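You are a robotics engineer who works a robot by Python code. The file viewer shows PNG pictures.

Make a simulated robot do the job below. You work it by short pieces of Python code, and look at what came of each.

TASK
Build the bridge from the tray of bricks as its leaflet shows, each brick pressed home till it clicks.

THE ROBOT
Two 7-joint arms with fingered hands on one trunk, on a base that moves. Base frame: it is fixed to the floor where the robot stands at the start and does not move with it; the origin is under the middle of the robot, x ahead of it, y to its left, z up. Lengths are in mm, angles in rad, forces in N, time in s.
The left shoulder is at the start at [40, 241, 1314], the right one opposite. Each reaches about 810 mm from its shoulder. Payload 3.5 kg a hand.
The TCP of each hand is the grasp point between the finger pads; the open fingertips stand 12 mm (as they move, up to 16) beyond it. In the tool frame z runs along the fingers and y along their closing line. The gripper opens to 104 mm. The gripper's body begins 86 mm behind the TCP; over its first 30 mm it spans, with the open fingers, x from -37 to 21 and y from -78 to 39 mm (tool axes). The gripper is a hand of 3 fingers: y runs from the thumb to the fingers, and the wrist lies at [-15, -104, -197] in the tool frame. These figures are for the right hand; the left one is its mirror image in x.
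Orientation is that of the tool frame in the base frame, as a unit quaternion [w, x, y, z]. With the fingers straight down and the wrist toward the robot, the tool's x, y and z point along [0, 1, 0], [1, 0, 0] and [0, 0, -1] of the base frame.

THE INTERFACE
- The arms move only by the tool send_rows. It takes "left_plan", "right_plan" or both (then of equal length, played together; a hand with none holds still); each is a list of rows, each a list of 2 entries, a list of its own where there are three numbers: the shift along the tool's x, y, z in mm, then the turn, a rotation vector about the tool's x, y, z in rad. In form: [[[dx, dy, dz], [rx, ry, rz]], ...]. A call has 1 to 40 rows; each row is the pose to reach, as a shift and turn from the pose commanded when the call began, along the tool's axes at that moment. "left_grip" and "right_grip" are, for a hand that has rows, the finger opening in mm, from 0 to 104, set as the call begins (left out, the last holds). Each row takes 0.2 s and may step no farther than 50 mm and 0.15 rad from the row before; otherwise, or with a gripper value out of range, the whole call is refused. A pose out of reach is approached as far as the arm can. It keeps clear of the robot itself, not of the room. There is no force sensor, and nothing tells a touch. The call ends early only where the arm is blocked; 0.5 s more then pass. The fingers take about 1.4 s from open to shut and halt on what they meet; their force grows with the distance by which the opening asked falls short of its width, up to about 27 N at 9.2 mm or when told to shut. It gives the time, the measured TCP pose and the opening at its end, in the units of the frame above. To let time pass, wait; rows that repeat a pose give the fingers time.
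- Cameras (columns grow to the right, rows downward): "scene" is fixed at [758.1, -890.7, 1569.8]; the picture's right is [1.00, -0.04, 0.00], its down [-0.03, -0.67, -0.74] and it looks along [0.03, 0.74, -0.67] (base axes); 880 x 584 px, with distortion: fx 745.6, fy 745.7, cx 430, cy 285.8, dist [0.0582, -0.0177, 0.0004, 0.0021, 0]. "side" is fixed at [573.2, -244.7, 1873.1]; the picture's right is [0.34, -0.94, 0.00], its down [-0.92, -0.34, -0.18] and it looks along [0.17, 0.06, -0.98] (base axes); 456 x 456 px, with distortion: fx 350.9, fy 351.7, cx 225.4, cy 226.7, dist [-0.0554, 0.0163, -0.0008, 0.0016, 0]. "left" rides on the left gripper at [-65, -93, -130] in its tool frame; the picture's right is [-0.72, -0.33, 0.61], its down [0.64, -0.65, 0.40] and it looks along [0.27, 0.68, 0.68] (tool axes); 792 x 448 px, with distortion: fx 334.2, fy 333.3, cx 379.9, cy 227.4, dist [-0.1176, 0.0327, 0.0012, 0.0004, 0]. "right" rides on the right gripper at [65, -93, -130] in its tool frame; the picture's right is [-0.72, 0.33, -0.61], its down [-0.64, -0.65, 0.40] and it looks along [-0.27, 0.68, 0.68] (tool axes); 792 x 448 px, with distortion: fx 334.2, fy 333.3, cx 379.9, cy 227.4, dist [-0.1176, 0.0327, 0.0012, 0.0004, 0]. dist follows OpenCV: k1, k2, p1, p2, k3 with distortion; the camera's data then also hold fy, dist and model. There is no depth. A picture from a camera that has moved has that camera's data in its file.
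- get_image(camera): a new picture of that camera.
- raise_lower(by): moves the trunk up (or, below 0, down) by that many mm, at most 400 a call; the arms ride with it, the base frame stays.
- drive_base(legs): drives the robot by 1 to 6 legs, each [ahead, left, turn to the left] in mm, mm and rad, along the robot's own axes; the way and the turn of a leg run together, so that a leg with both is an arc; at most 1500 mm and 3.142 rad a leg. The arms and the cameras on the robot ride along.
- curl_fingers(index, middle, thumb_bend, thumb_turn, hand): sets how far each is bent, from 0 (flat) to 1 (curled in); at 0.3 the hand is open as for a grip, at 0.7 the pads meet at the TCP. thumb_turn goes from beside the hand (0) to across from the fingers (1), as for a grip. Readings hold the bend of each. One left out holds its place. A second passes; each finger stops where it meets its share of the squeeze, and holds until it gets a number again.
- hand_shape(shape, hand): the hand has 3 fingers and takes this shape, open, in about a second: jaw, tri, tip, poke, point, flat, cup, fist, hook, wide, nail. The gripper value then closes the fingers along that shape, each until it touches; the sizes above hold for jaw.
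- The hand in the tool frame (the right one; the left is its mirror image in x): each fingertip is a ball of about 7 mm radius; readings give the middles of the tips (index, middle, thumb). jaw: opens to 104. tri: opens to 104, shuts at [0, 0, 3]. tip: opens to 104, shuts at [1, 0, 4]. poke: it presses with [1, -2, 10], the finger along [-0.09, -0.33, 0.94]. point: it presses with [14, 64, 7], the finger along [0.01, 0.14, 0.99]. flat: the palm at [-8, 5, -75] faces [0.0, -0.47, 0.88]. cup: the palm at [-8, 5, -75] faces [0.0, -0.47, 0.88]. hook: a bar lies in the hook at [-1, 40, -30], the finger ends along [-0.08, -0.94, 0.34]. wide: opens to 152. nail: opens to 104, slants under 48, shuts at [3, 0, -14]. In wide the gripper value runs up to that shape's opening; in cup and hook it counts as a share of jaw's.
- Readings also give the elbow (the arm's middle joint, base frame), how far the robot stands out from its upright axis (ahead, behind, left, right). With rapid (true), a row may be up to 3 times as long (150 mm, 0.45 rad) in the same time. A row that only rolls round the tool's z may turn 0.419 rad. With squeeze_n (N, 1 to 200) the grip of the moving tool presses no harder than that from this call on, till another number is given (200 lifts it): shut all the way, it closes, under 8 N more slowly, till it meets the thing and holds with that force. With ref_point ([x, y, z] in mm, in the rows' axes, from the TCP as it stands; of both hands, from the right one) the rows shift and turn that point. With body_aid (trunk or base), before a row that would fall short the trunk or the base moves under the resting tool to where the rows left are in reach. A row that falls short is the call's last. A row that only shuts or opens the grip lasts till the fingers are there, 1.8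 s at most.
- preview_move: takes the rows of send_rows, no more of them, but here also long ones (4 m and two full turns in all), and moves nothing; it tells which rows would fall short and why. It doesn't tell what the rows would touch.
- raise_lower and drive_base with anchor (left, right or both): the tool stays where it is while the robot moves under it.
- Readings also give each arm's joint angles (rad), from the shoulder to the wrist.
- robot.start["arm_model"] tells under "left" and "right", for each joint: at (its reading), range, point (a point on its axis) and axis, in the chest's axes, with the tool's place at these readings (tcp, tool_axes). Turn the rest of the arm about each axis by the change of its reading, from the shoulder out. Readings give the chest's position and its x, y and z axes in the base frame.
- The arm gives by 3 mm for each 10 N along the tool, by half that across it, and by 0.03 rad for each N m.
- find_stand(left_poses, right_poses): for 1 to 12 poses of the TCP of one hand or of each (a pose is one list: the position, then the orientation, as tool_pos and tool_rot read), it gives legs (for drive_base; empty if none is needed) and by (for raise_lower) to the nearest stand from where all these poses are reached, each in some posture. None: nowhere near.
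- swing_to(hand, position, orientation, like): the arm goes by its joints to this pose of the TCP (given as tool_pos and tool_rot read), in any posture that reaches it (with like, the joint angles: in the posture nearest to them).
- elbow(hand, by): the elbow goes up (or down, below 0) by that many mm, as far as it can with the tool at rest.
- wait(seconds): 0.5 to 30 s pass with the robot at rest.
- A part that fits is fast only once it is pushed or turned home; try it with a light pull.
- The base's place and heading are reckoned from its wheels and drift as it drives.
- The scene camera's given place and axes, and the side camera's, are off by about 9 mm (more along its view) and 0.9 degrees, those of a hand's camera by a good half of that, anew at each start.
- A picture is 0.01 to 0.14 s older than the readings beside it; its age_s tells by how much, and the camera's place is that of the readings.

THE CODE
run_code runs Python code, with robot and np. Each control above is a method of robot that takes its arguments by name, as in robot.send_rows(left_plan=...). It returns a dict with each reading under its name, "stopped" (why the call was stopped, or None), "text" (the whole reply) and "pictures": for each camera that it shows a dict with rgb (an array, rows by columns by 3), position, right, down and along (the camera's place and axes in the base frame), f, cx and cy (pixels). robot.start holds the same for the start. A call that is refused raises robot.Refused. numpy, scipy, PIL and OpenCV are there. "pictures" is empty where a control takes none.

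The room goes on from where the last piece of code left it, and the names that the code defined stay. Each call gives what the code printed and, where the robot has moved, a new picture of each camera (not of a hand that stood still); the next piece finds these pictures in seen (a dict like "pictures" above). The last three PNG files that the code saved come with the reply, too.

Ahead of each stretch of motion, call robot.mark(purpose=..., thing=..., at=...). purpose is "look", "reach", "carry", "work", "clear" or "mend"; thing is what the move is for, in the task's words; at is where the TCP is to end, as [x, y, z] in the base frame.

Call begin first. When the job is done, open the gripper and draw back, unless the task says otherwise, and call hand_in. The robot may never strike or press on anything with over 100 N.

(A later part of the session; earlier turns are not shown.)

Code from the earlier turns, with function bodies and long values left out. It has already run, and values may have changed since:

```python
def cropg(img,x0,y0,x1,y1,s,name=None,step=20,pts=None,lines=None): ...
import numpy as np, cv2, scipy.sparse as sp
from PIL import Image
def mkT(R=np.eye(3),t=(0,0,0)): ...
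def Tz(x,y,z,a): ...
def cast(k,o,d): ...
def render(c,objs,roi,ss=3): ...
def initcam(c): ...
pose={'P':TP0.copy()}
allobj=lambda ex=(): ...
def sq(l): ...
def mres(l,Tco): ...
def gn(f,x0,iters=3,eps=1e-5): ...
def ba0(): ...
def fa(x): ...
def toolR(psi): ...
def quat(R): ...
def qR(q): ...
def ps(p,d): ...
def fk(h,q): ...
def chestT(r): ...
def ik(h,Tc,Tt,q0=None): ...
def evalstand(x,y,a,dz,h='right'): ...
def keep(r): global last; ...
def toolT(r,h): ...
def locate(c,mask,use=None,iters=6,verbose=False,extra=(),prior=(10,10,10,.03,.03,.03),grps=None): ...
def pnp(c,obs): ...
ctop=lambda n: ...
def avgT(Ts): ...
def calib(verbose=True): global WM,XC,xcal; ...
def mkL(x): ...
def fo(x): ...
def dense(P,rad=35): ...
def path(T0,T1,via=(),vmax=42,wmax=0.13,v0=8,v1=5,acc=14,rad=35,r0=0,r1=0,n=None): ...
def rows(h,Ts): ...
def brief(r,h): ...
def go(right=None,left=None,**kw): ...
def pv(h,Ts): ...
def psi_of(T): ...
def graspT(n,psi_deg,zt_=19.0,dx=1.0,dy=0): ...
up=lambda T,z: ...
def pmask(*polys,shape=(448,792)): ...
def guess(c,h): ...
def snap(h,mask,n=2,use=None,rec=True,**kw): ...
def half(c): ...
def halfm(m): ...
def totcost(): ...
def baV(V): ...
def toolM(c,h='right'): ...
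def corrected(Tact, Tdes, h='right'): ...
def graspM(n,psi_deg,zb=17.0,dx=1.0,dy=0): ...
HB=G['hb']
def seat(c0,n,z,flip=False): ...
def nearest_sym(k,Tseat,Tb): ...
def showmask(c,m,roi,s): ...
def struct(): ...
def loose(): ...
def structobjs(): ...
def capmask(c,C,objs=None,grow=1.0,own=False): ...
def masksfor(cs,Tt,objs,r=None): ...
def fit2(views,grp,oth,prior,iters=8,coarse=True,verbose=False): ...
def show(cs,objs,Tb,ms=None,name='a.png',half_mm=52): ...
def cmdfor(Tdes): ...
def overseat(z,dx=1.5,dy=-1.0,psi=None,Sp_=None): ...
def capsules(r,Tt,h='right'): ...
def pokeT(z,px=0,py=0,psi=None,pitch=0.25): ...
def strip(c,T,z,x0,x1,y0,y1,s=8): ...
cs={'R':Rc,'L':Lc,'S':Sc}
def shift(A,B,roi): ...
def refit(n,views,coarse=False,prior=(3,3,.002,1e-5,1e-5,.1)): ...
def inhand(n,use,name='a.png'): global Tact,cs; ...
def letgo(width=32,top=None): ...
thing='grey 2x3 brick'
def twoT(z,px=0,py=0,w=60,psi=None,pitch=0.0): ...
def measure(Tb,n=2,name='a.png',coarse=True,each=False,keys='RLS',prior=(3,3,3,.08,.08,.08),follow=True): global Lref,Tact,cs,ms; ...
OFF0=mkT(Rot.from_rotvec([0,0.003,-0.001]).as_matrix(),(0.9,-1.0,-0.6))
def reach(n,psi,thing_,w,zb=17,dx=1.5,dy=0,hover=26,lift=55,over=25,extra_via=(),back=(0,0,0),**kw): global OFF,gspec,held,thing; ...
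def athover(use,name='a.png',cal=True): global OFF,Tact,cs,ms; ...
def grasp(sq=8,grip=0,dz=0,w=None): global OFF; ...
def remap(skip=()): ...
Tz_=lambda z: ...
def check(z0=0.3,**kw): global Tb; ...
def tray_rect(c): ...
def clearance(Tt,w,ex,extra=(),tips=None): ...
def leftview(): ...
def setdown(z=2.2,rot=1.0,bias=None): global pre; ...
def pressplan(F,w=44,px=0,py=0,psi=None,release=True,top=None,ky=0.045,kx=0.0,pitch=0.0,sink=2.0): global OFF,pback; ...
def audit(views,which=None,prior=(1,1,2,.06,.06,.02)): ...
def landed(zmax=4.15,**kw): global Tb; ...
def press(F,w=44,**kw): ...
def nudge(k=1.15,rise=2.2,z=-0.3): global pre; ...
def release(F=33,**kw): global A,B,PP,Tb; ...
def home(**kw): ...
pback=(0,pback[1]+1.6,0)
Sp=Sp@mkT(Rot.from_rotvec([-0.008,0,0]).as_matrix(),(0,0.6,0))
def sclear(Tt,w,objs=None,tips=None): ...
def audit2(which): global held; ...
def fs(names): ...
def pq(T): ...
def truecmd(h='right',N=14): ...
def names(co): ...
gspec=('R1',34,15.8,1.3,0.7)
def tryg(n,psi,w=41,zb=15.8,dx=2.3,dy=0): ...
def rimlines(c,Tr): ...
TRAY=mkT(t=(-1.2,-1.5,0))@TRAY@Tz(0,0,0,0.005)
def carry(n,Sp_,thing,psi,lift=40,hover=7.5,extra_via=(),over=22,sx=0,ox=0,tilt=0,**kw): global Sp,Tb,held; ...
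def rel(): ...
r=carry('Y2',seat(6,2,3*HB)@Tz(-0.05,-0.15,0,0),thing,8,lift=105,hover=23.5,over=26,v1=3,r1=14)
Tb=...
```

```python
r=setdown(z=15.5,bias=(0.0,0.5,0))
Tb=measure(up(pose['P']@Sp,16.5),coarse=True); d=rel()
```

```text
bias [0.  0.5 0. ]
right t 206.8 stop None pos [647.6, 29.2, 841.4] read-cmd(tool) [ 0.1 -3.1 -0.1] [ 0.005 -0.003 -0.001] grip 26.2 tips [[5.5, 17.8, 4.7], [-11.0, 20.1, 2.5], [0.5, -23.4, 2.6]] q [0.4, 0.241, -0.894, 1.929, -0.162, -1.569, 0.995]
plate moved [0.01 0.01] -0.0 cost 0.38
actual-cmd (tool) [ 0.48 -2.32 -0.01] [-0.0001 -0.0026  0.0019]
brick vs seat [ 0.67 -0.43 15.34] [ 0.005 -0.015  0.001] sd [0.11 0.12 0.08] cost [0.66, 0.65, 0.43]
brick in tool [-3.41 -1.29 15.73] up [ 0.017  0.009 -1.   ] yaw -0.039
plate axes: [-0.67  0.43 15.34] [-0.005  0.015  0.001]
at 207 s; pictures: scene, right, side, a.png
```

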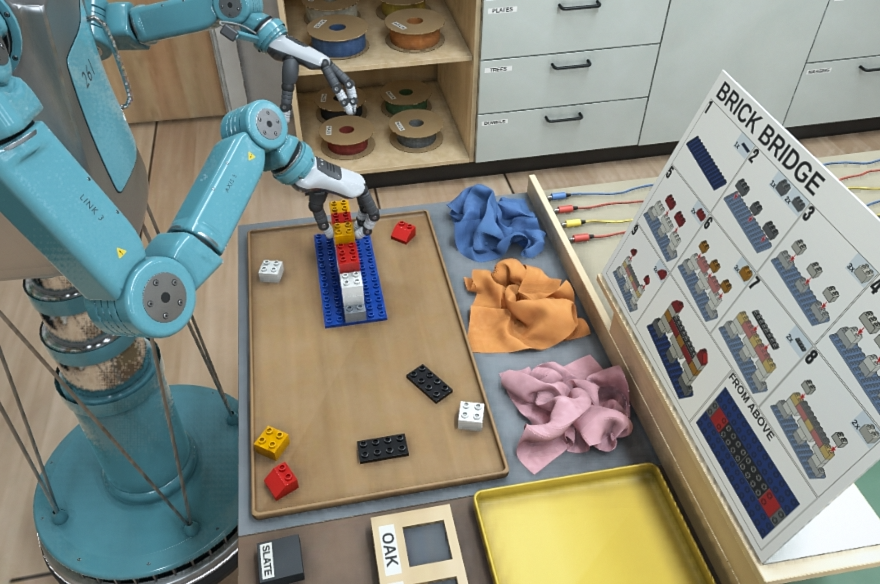

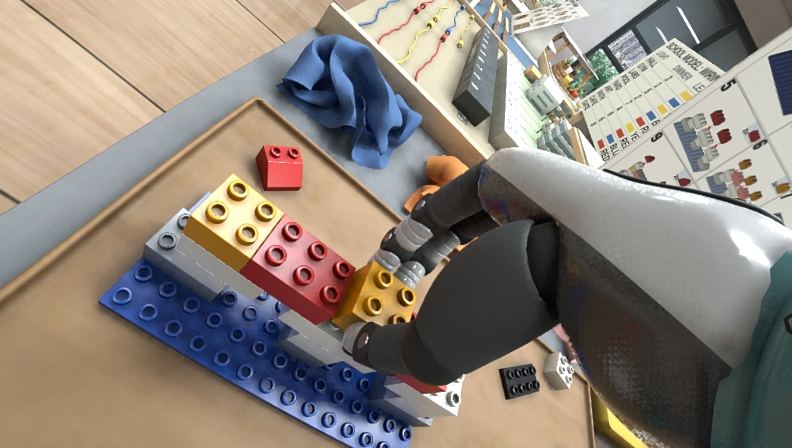

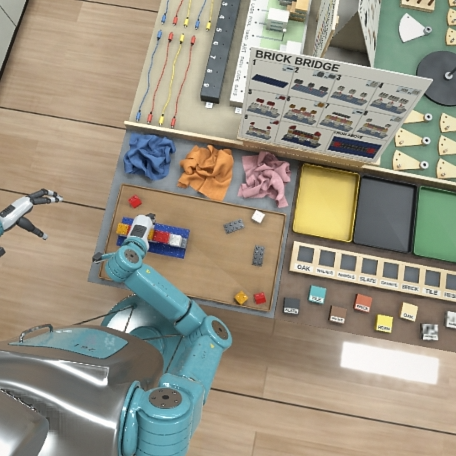

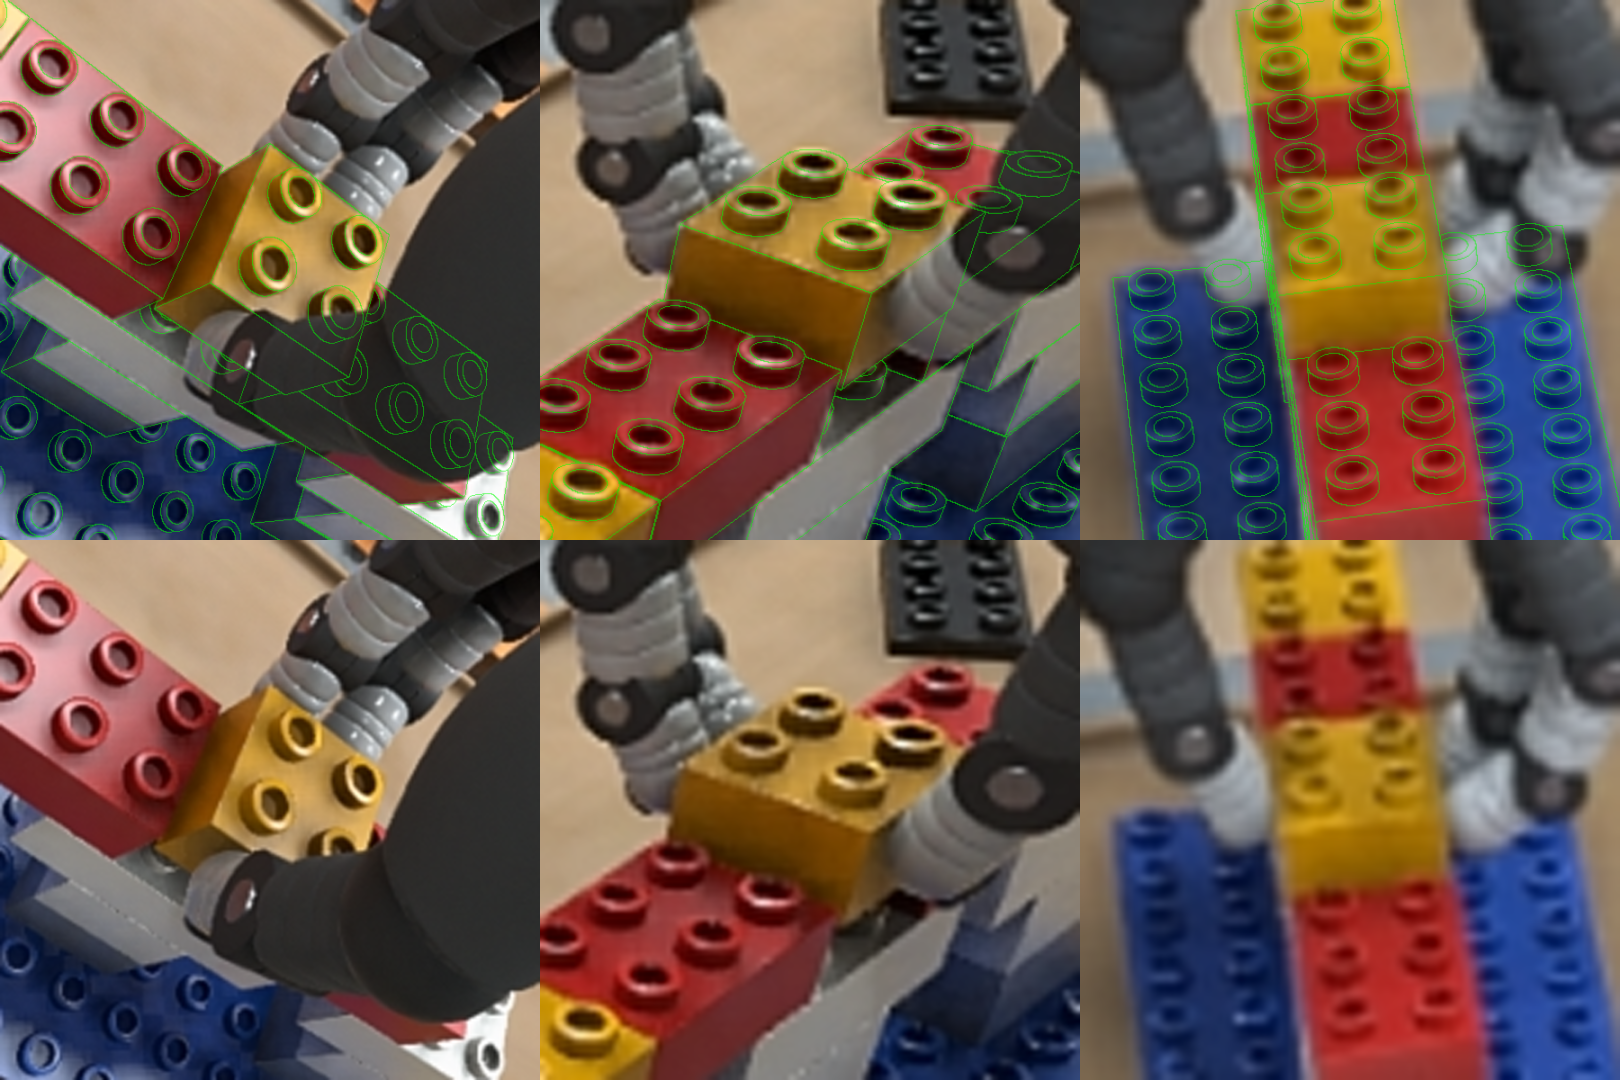

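```python
r=setdown(z=0.3,bias=(0.1,0.1,0)); ok=landed(); rel(); print(ok)
```

```text
bias [0.1 0.1 0. ]
right t 207.9 stop None pos [649.5, 30.6, 827.1] read-cmd(tool) [ 0.9 -1.4 -0.8] [-0.003 -0.     0.001] grip 28.0 tips [[5.5, 17.8, 4.7], [-11.2, 19.1, 4.1], [0.3, -23.7, 2.4]] q [0.379, 0.25, -0.892, 1.899, -0.169, -1.508, 1.014]
plate moved [-0.04 -0.03] -0.0004 cost 0.38
actual-cmd (tool) [ 0.53 -1.74 -1.68] [-0.0097  0.0004  0.0017]
brick vs seat [0.15 0.15 3.1 ] [-0.004 -0.022  0.001] sd [0.12 0.11 0.07] cost [0.53, 0.63, 0.48]
brick in tool [-3.57 -1.7  14.6 ] up [ 0.042  0.022 -0.999] yaw -0.04
drift [ 0.047  0.576 -1.672 -0.01   0.003 -0.   ]
plate axes: [-0.15 -0.15  3.1 ] [0.004 0.022 0.001]
True
at 208 s; pictures: scene, right, side, a.png
```

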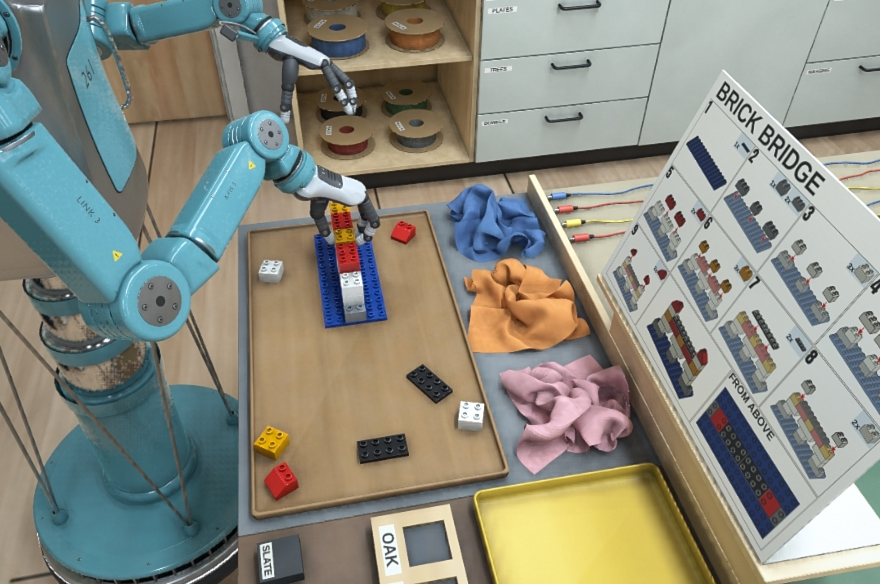

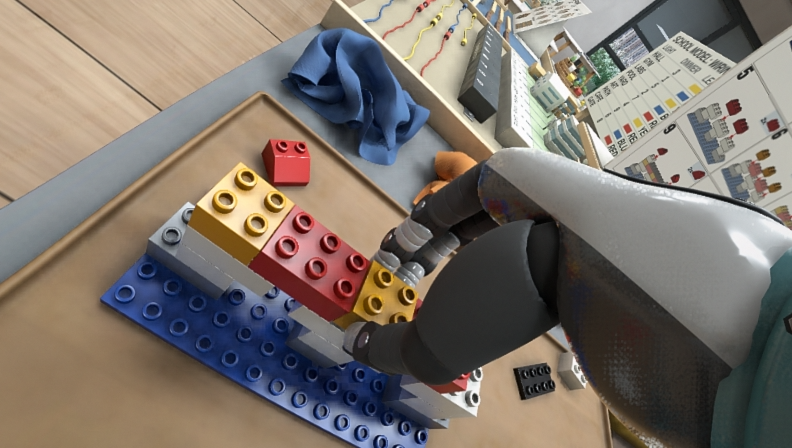

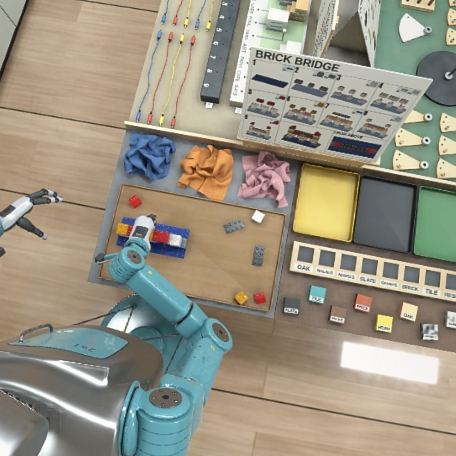

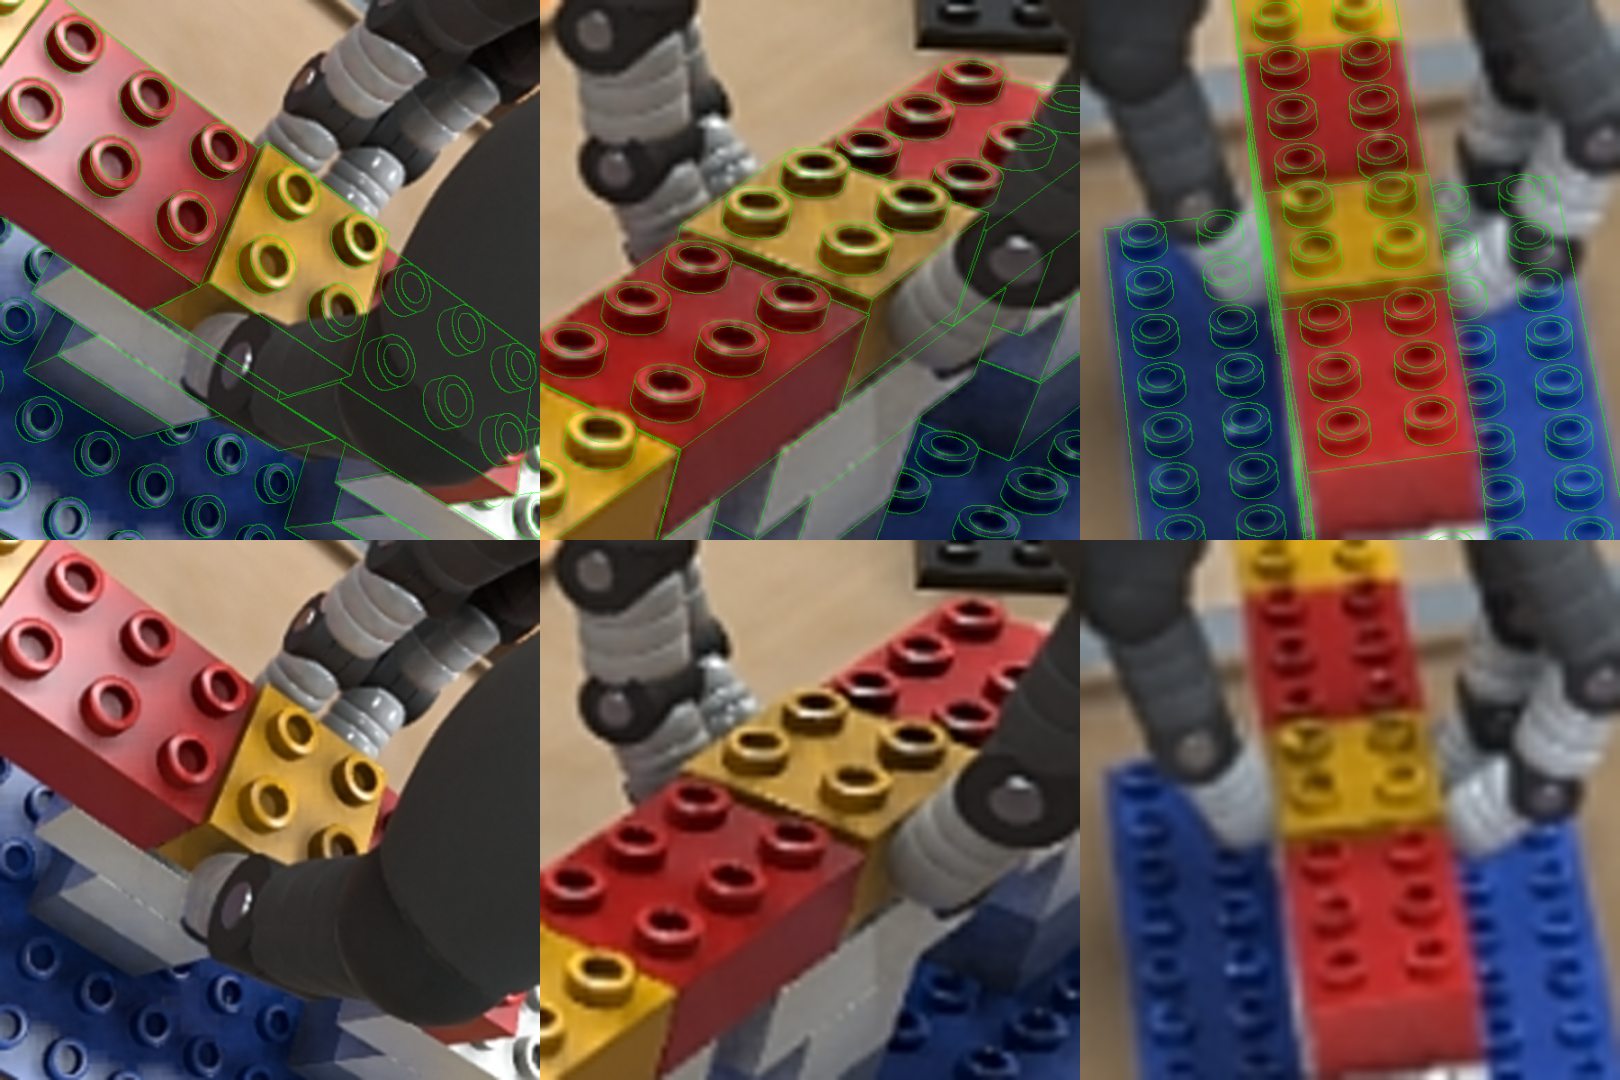

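```python
ok=release(34,px=-0.4,py=-1.2); print(ok)
if ok: home(); rel()
```

```text
right t 210.8 stop None pos [620.6, 25.5, 849.8] read-cmd(tool) [ 1.4 -1.  -0.3] [-0.001  0.002  0.001] grip 43.8 tips [[6.6, 29.5, 3.4], [-11.5, 28.9, 4.4], [1.0, -30.7, 3.0]] q [0.361, 0.271, -0.922, 2.037, -0.168, -1.627, 0.988]
plate moved [0.02 0.  ] 0.0002 cost 0.39
actual-cmd (tool) [ 0.19 -1.75 -0.82] [-0.0041  0.0033  0.0041]
brick vs seat [0.22 0.05 3.03] [-0.002 -0.027 -0.005] sd [0.16 0.14 0.12] cost [0.9, 0.74, 0.47]
brick in tool [-1.99 27.92 37.3 ] up [ 0.028  0.006 -1.   ] yaw -0.001
True
right t 212.1 stop None pos [621.2, 24.8, 840.8] read-cmd(tool) [  0.6   1.  -10. ] [-0.027  0.003  0.004] grip 43.8 tips [[5.9, 26.4, 2.8], [-11.6, 27.2, 3.5], [1.0, -30.7, 3.0]] q [0.344, 0.276, -0.935, 2.012, -0.206, -1.578, 1.007]
plate moved [-0.27 -0.13] -0.0001 cost 0.4
actual-cmd (tool) [ 0.41  0.24 -9.86] [-0.0292  0.0029  0.0055]
brick vs seat [ 0.14  0.18 -0.24] [ 0.001 -0.005 -0.002] sd [0.13 0.12 0.11] cost [0.69, 0.42, 0.36]
brick in tool [-2.39 26.97 31.55] up [ 0.005  0.028 -1.   ] yaw -0.004
balls in plate axes [[8.1, 1.3, 28.8], [-9.4, 0.6, 28.0]]
plate axes: [-0.14 -0.18 -0.24] [-0.001  0.005 -0.002]
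at 212 s; pictures: scene, right, side, a.png
```

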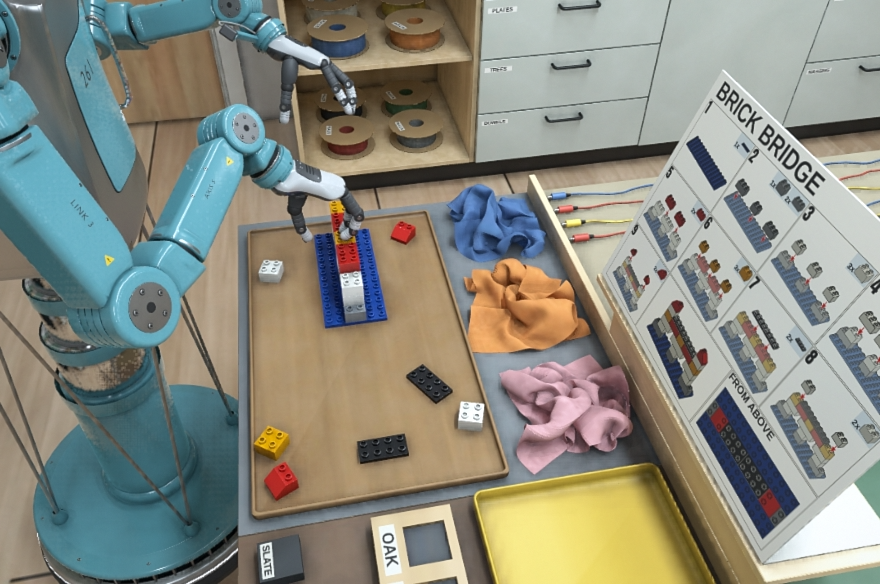

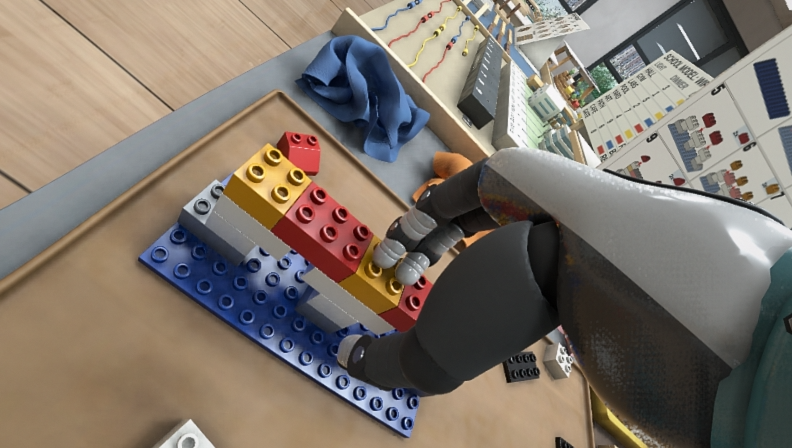

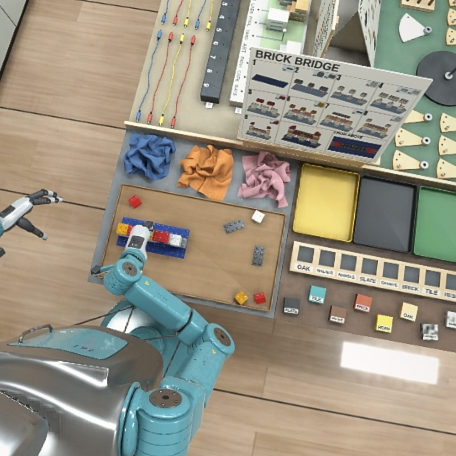

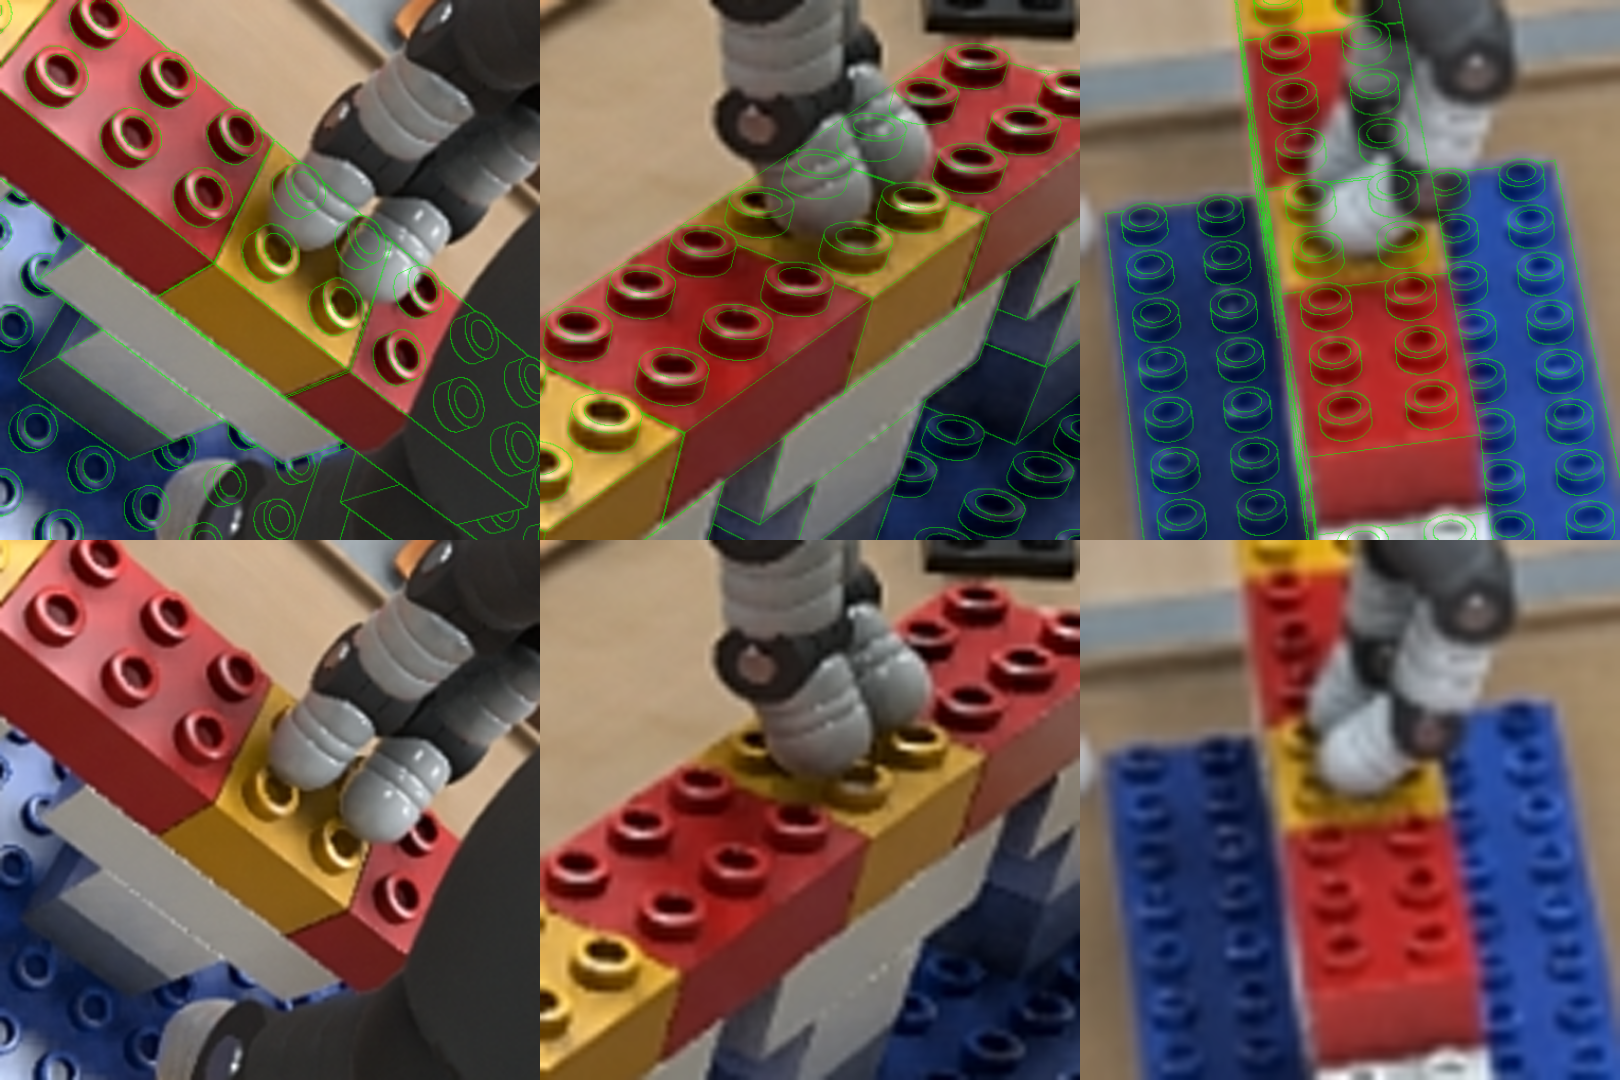

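```python
r=reach('Y3',62,'yellow 2x2 brick',40,zb=16.2,dx=-0.5,dy=1,back=np.array(pback)*1.5,lift=48,over=50)
if r:
    athover(['Y3','S2','K2','P','W1'])
    print(clearance(graspM(*gspec),40,['Y3','P']))
    Image.fromarray(cropg(cs['R']['rgb'],200,170,470,420,4,step=0,lines=rimlines(cs['R'],TRAY))).save('b.png')
```

```text
13 every row is in reach
right t 216.0 stop None pos [570.8, -303.7, 787.9] read-cmd(tool) [ 1.7  0.1 -0.6] [-0.     0.005  0.002] grip 39.4 tips [[6.1, 27.4, 4.4], [-11.3, 27.2, 3.7], [0.4, -28.3, 2.7]] q [-0.106, 1.508, -0.78, 1.911, 2.159, -0.168, -1.33]
plate moved [ 0.39 -0.07] -0.0004 0.4
{}
{'Y3': ([-0.0, 0.0], np.float64(-0.0), [0.95, 0.38]), 'S2': ([0.0, -0.0], np.float64(0.0), [0.58, 0.17]), 'K2': ([-0.0, -0.0], np.float64(-0.0), [0.26]), 'W1': ([-0.0, 0.0], np.float64(-0.0), [0.21, 0.39])}
actual-cmd [-1.138 -0.384 -0.58  -0.     0.006  0.004]
{'t-rim': 1.7}
at 216 s; pictures: scene, right, side, a.png, b.png
```

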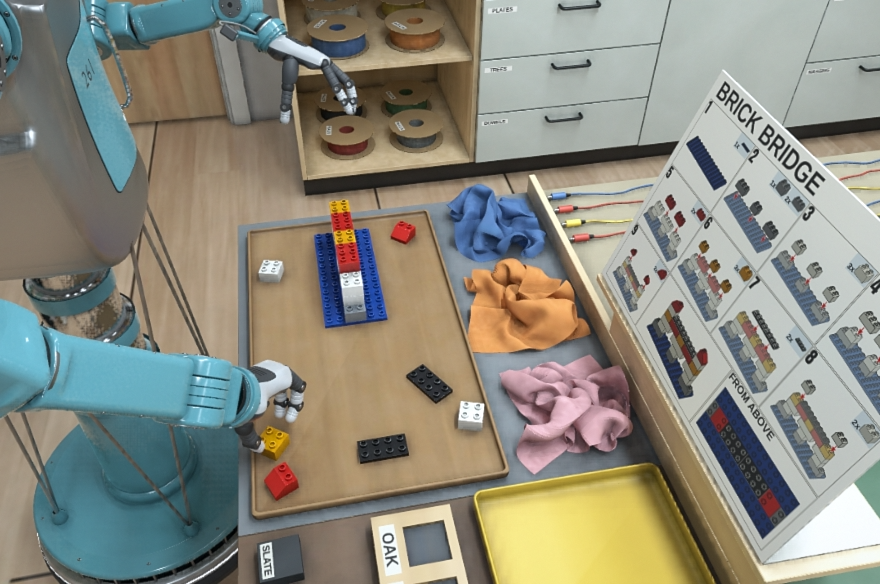

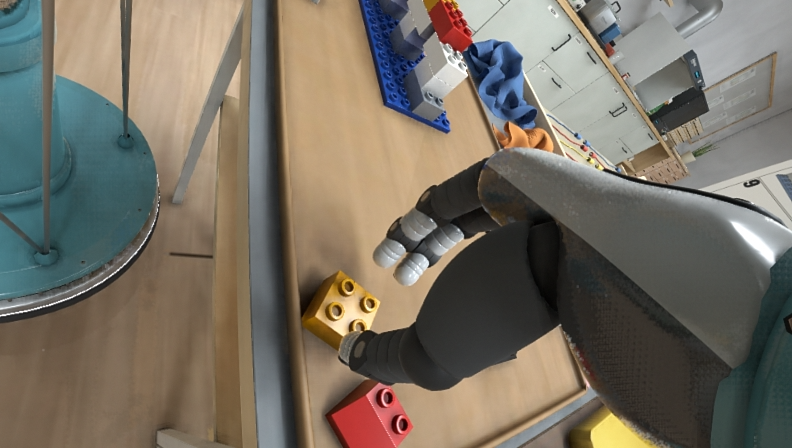

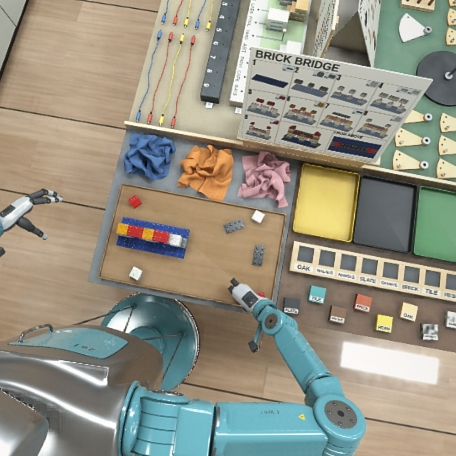

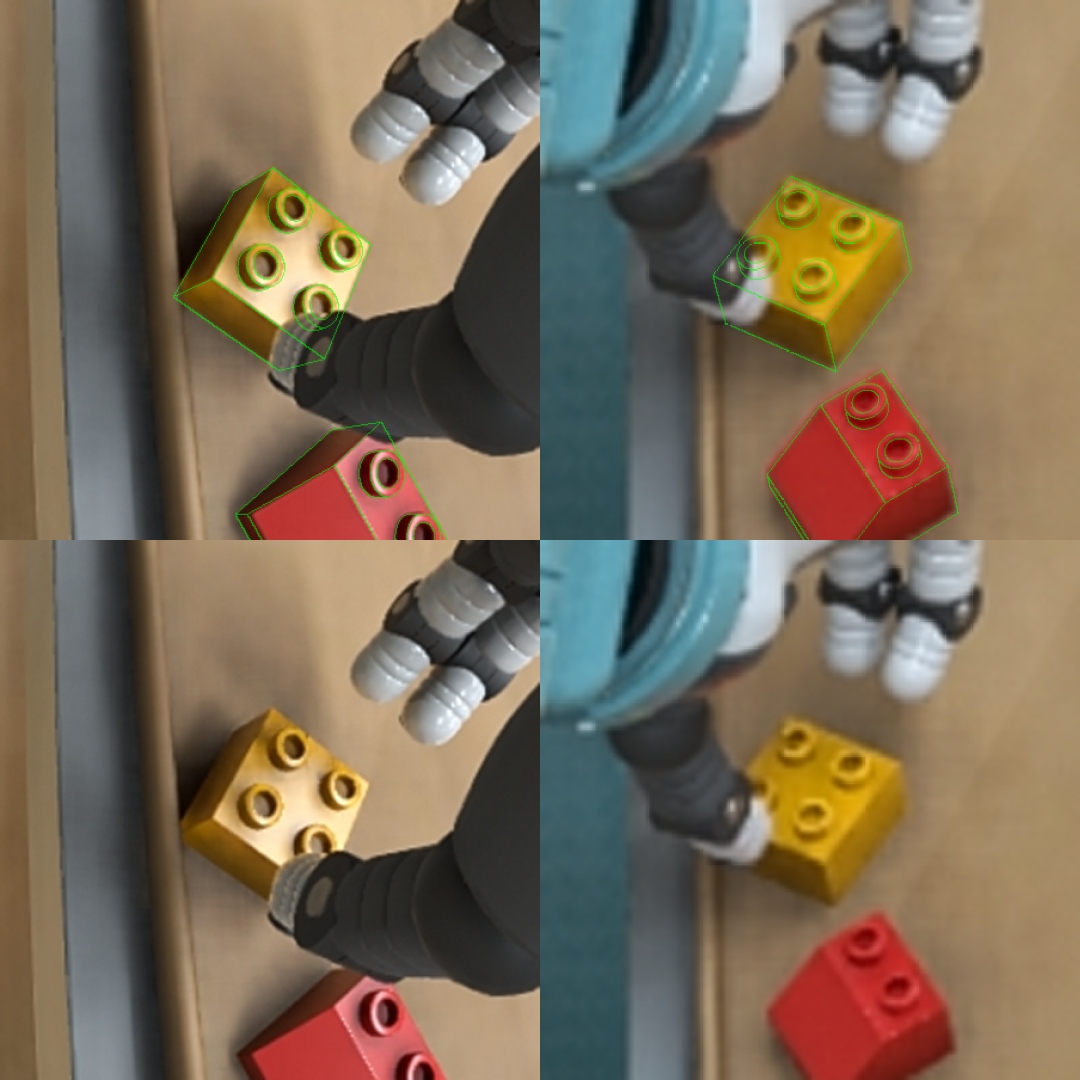

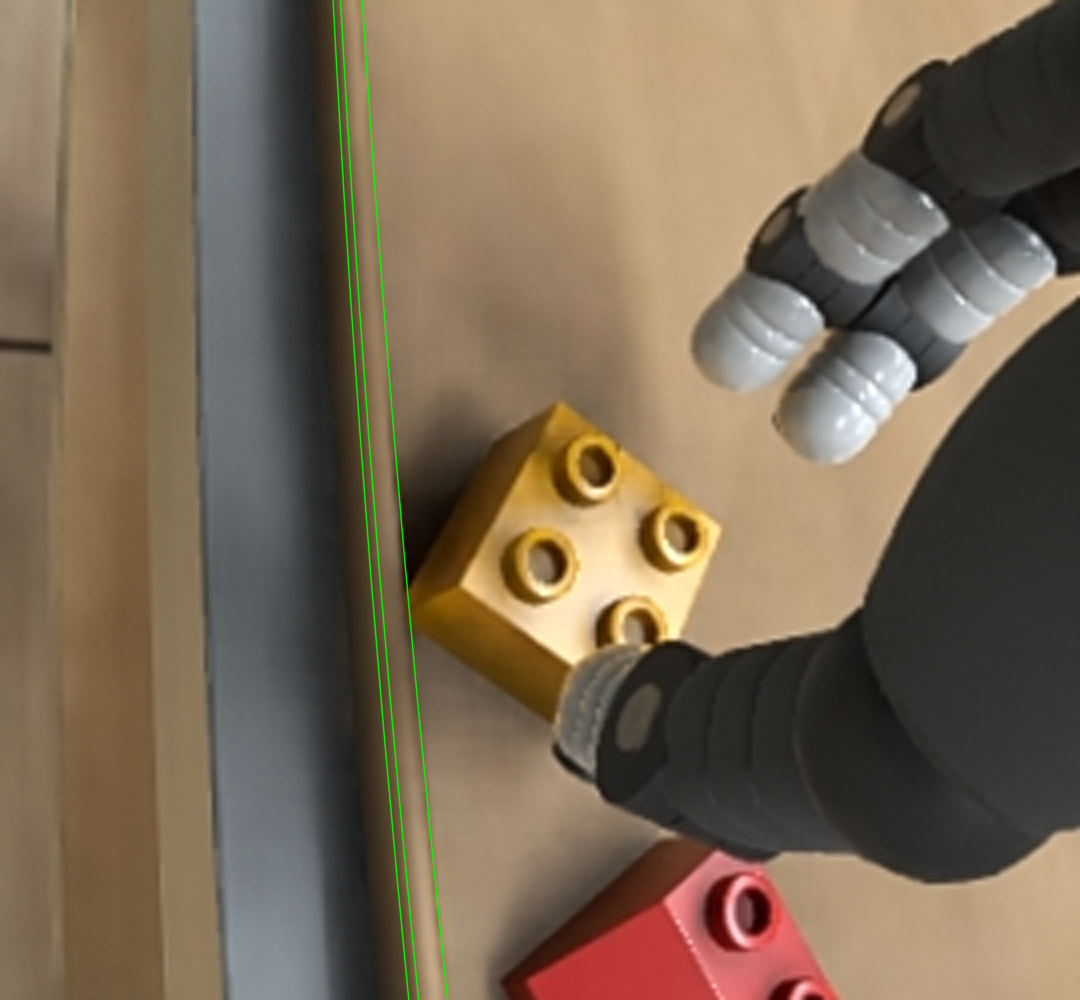

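```python
gspec=('Y3',62,16.2,-0.9,0.8)
r=grasp(sq=200,grip=24)
Tb,Tin=inhand('Y3',['S2','P','W1'])
```

```text
right t 217.0 stop None pos [570.7, -303.9, 761.7] read-cmd(tool) [ 0.5  0.4 -1. ] [0.001 0.002 0.003] grip 39.4 tips [[6.1, 27.4, 4.4], [-11.3, 27.2, 3.7], [0.4, -28.3, 2.7]] q [-0.099, 1.417, -0.787, 1.833, 2.11, -0.19, -1.342]
right t 218.4 stop None pos [570.8, -303.9, 761.6] read-cmd(tool) [ 0.4  0.5 -0.9] [0.001 0.002 0.003] grip 27.8 tips [[5.8, 21.6, 3.6], [-10.7, 22.4, 4.3], [-0.4, -20.7, 3.2]] q [-0.099, 1.417, -0.789, 1.833, 2.11, -0.19, -1.342]
actual-cmd [ 0.801 -1.702 -1.979  0.003  0.003  0.007] brick moved [ 1.798  0.431  0.792 -0.013  0.017 -0.034]
brick in tool [-0.3   2.37 16.19] up [ 0.013  0.014 -1.   ] yaw 0.026 [0.76, 0.64]
at 218 s; pictures: scene, right, side, a.png
```

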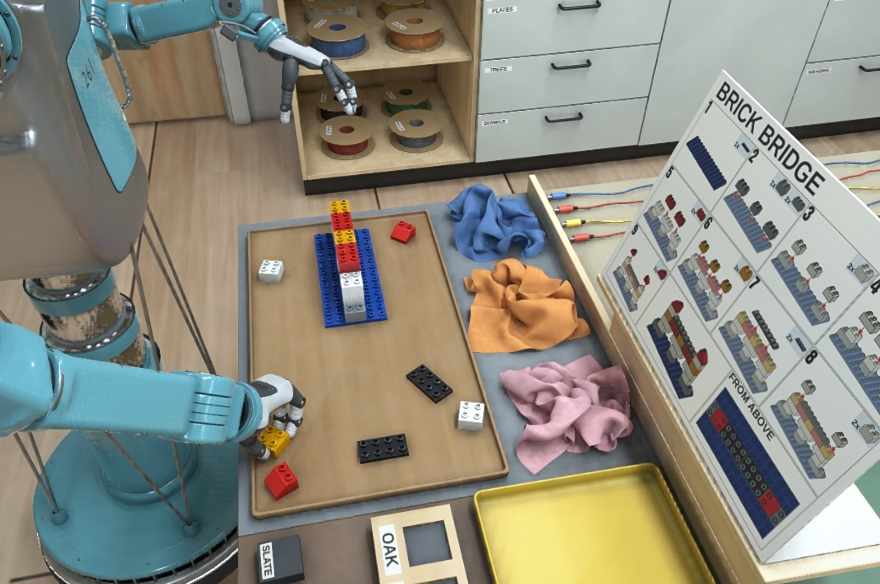

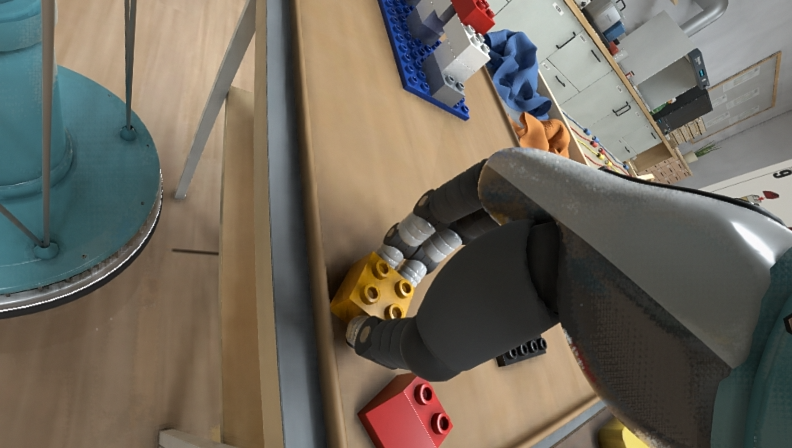

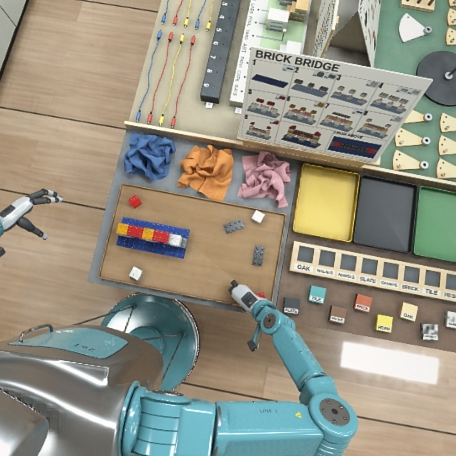

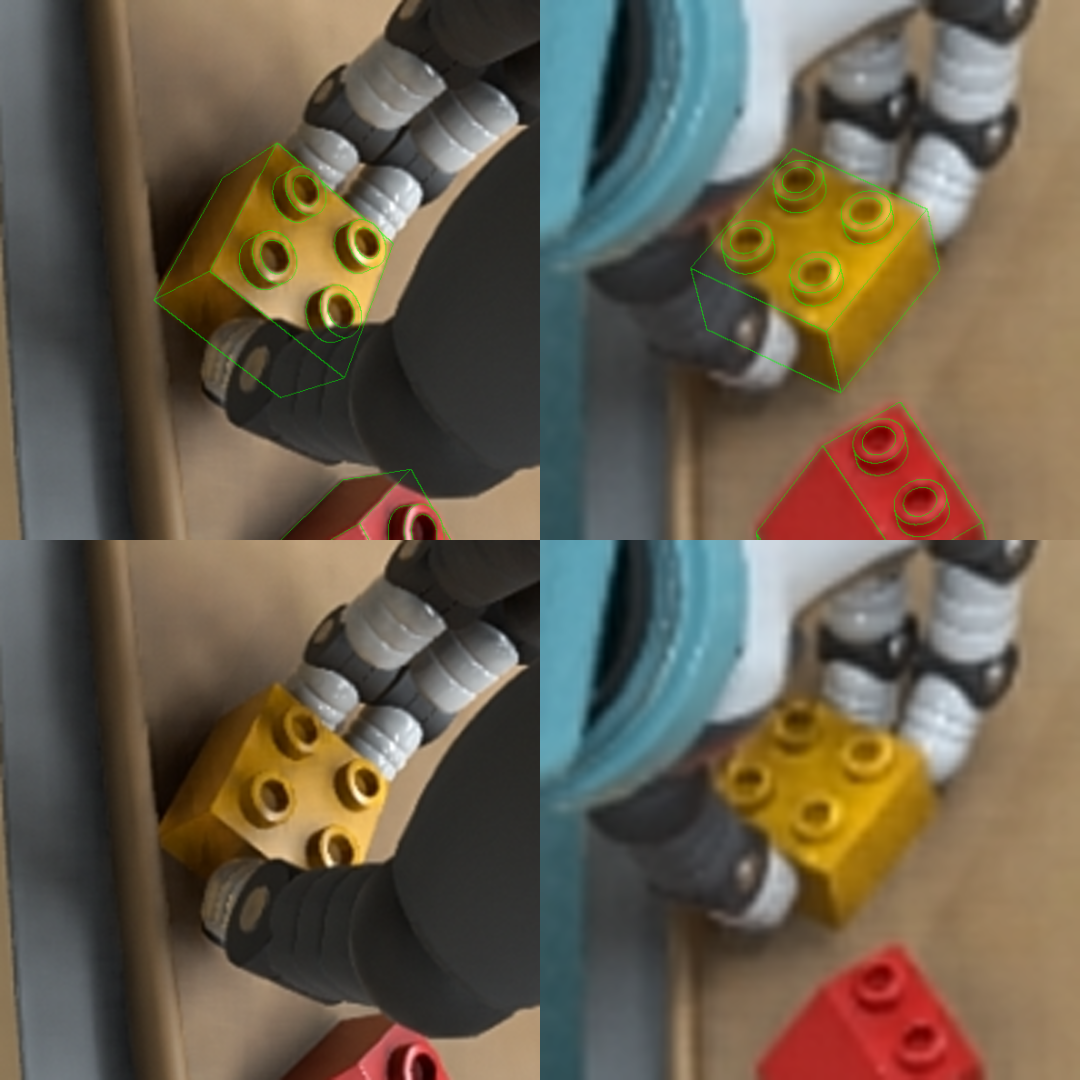

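```python
OFF=mkT(OFF0[:3,:3],(0.7,-1.7,-0.2))
r=carry('Y3',seat(1,2,3*HB)@Tz(-0.1,-0.65,0,0),thing,8,lift=70,hover=9.5,over=24,v1=3,sx=-4,ox=-8,r1=24)
if r: Tb=measure(Tb); rel()
```

```text
psi 10.9 rows 12 every row is in reach
right t 222.1 stop None pos [659.0, -58.1, 835.2] read-cmd(tool) [-1.  -3.1  0.4] [ 0.    -0.001  0.001] grip 28.2 tips [[5.8, 21.6, 3.6], [-11.3, 21.2, 4.4], [1.5, -20.0, 3.7]] q [0.089, 0.248, -0.463, 2.082, -0.119, -1.395, 0.569]
plate moved [0.08 0.04] 0.0002 cost 0.34
actual-cmd (tool) [ 0.55 -2.53  0.03] [ 0.     -0.0008  0.0025]
brick vs seat [-2.53 -2.82  9.84] [ 0.012  0.001 -0.017] sd [0.1  0.08 0.07] cost [0.52, 0.62, 0.53]
brick in tool [ 1.24  0.69 15.61] up [-0.003  0.014 -1.   ] yaw 0.04
plate axes: [-2.82  2.53  9.84] [ 0.001 -0.012 -0.017]
at 222 s; pictures: scene, right, side, a.png
```

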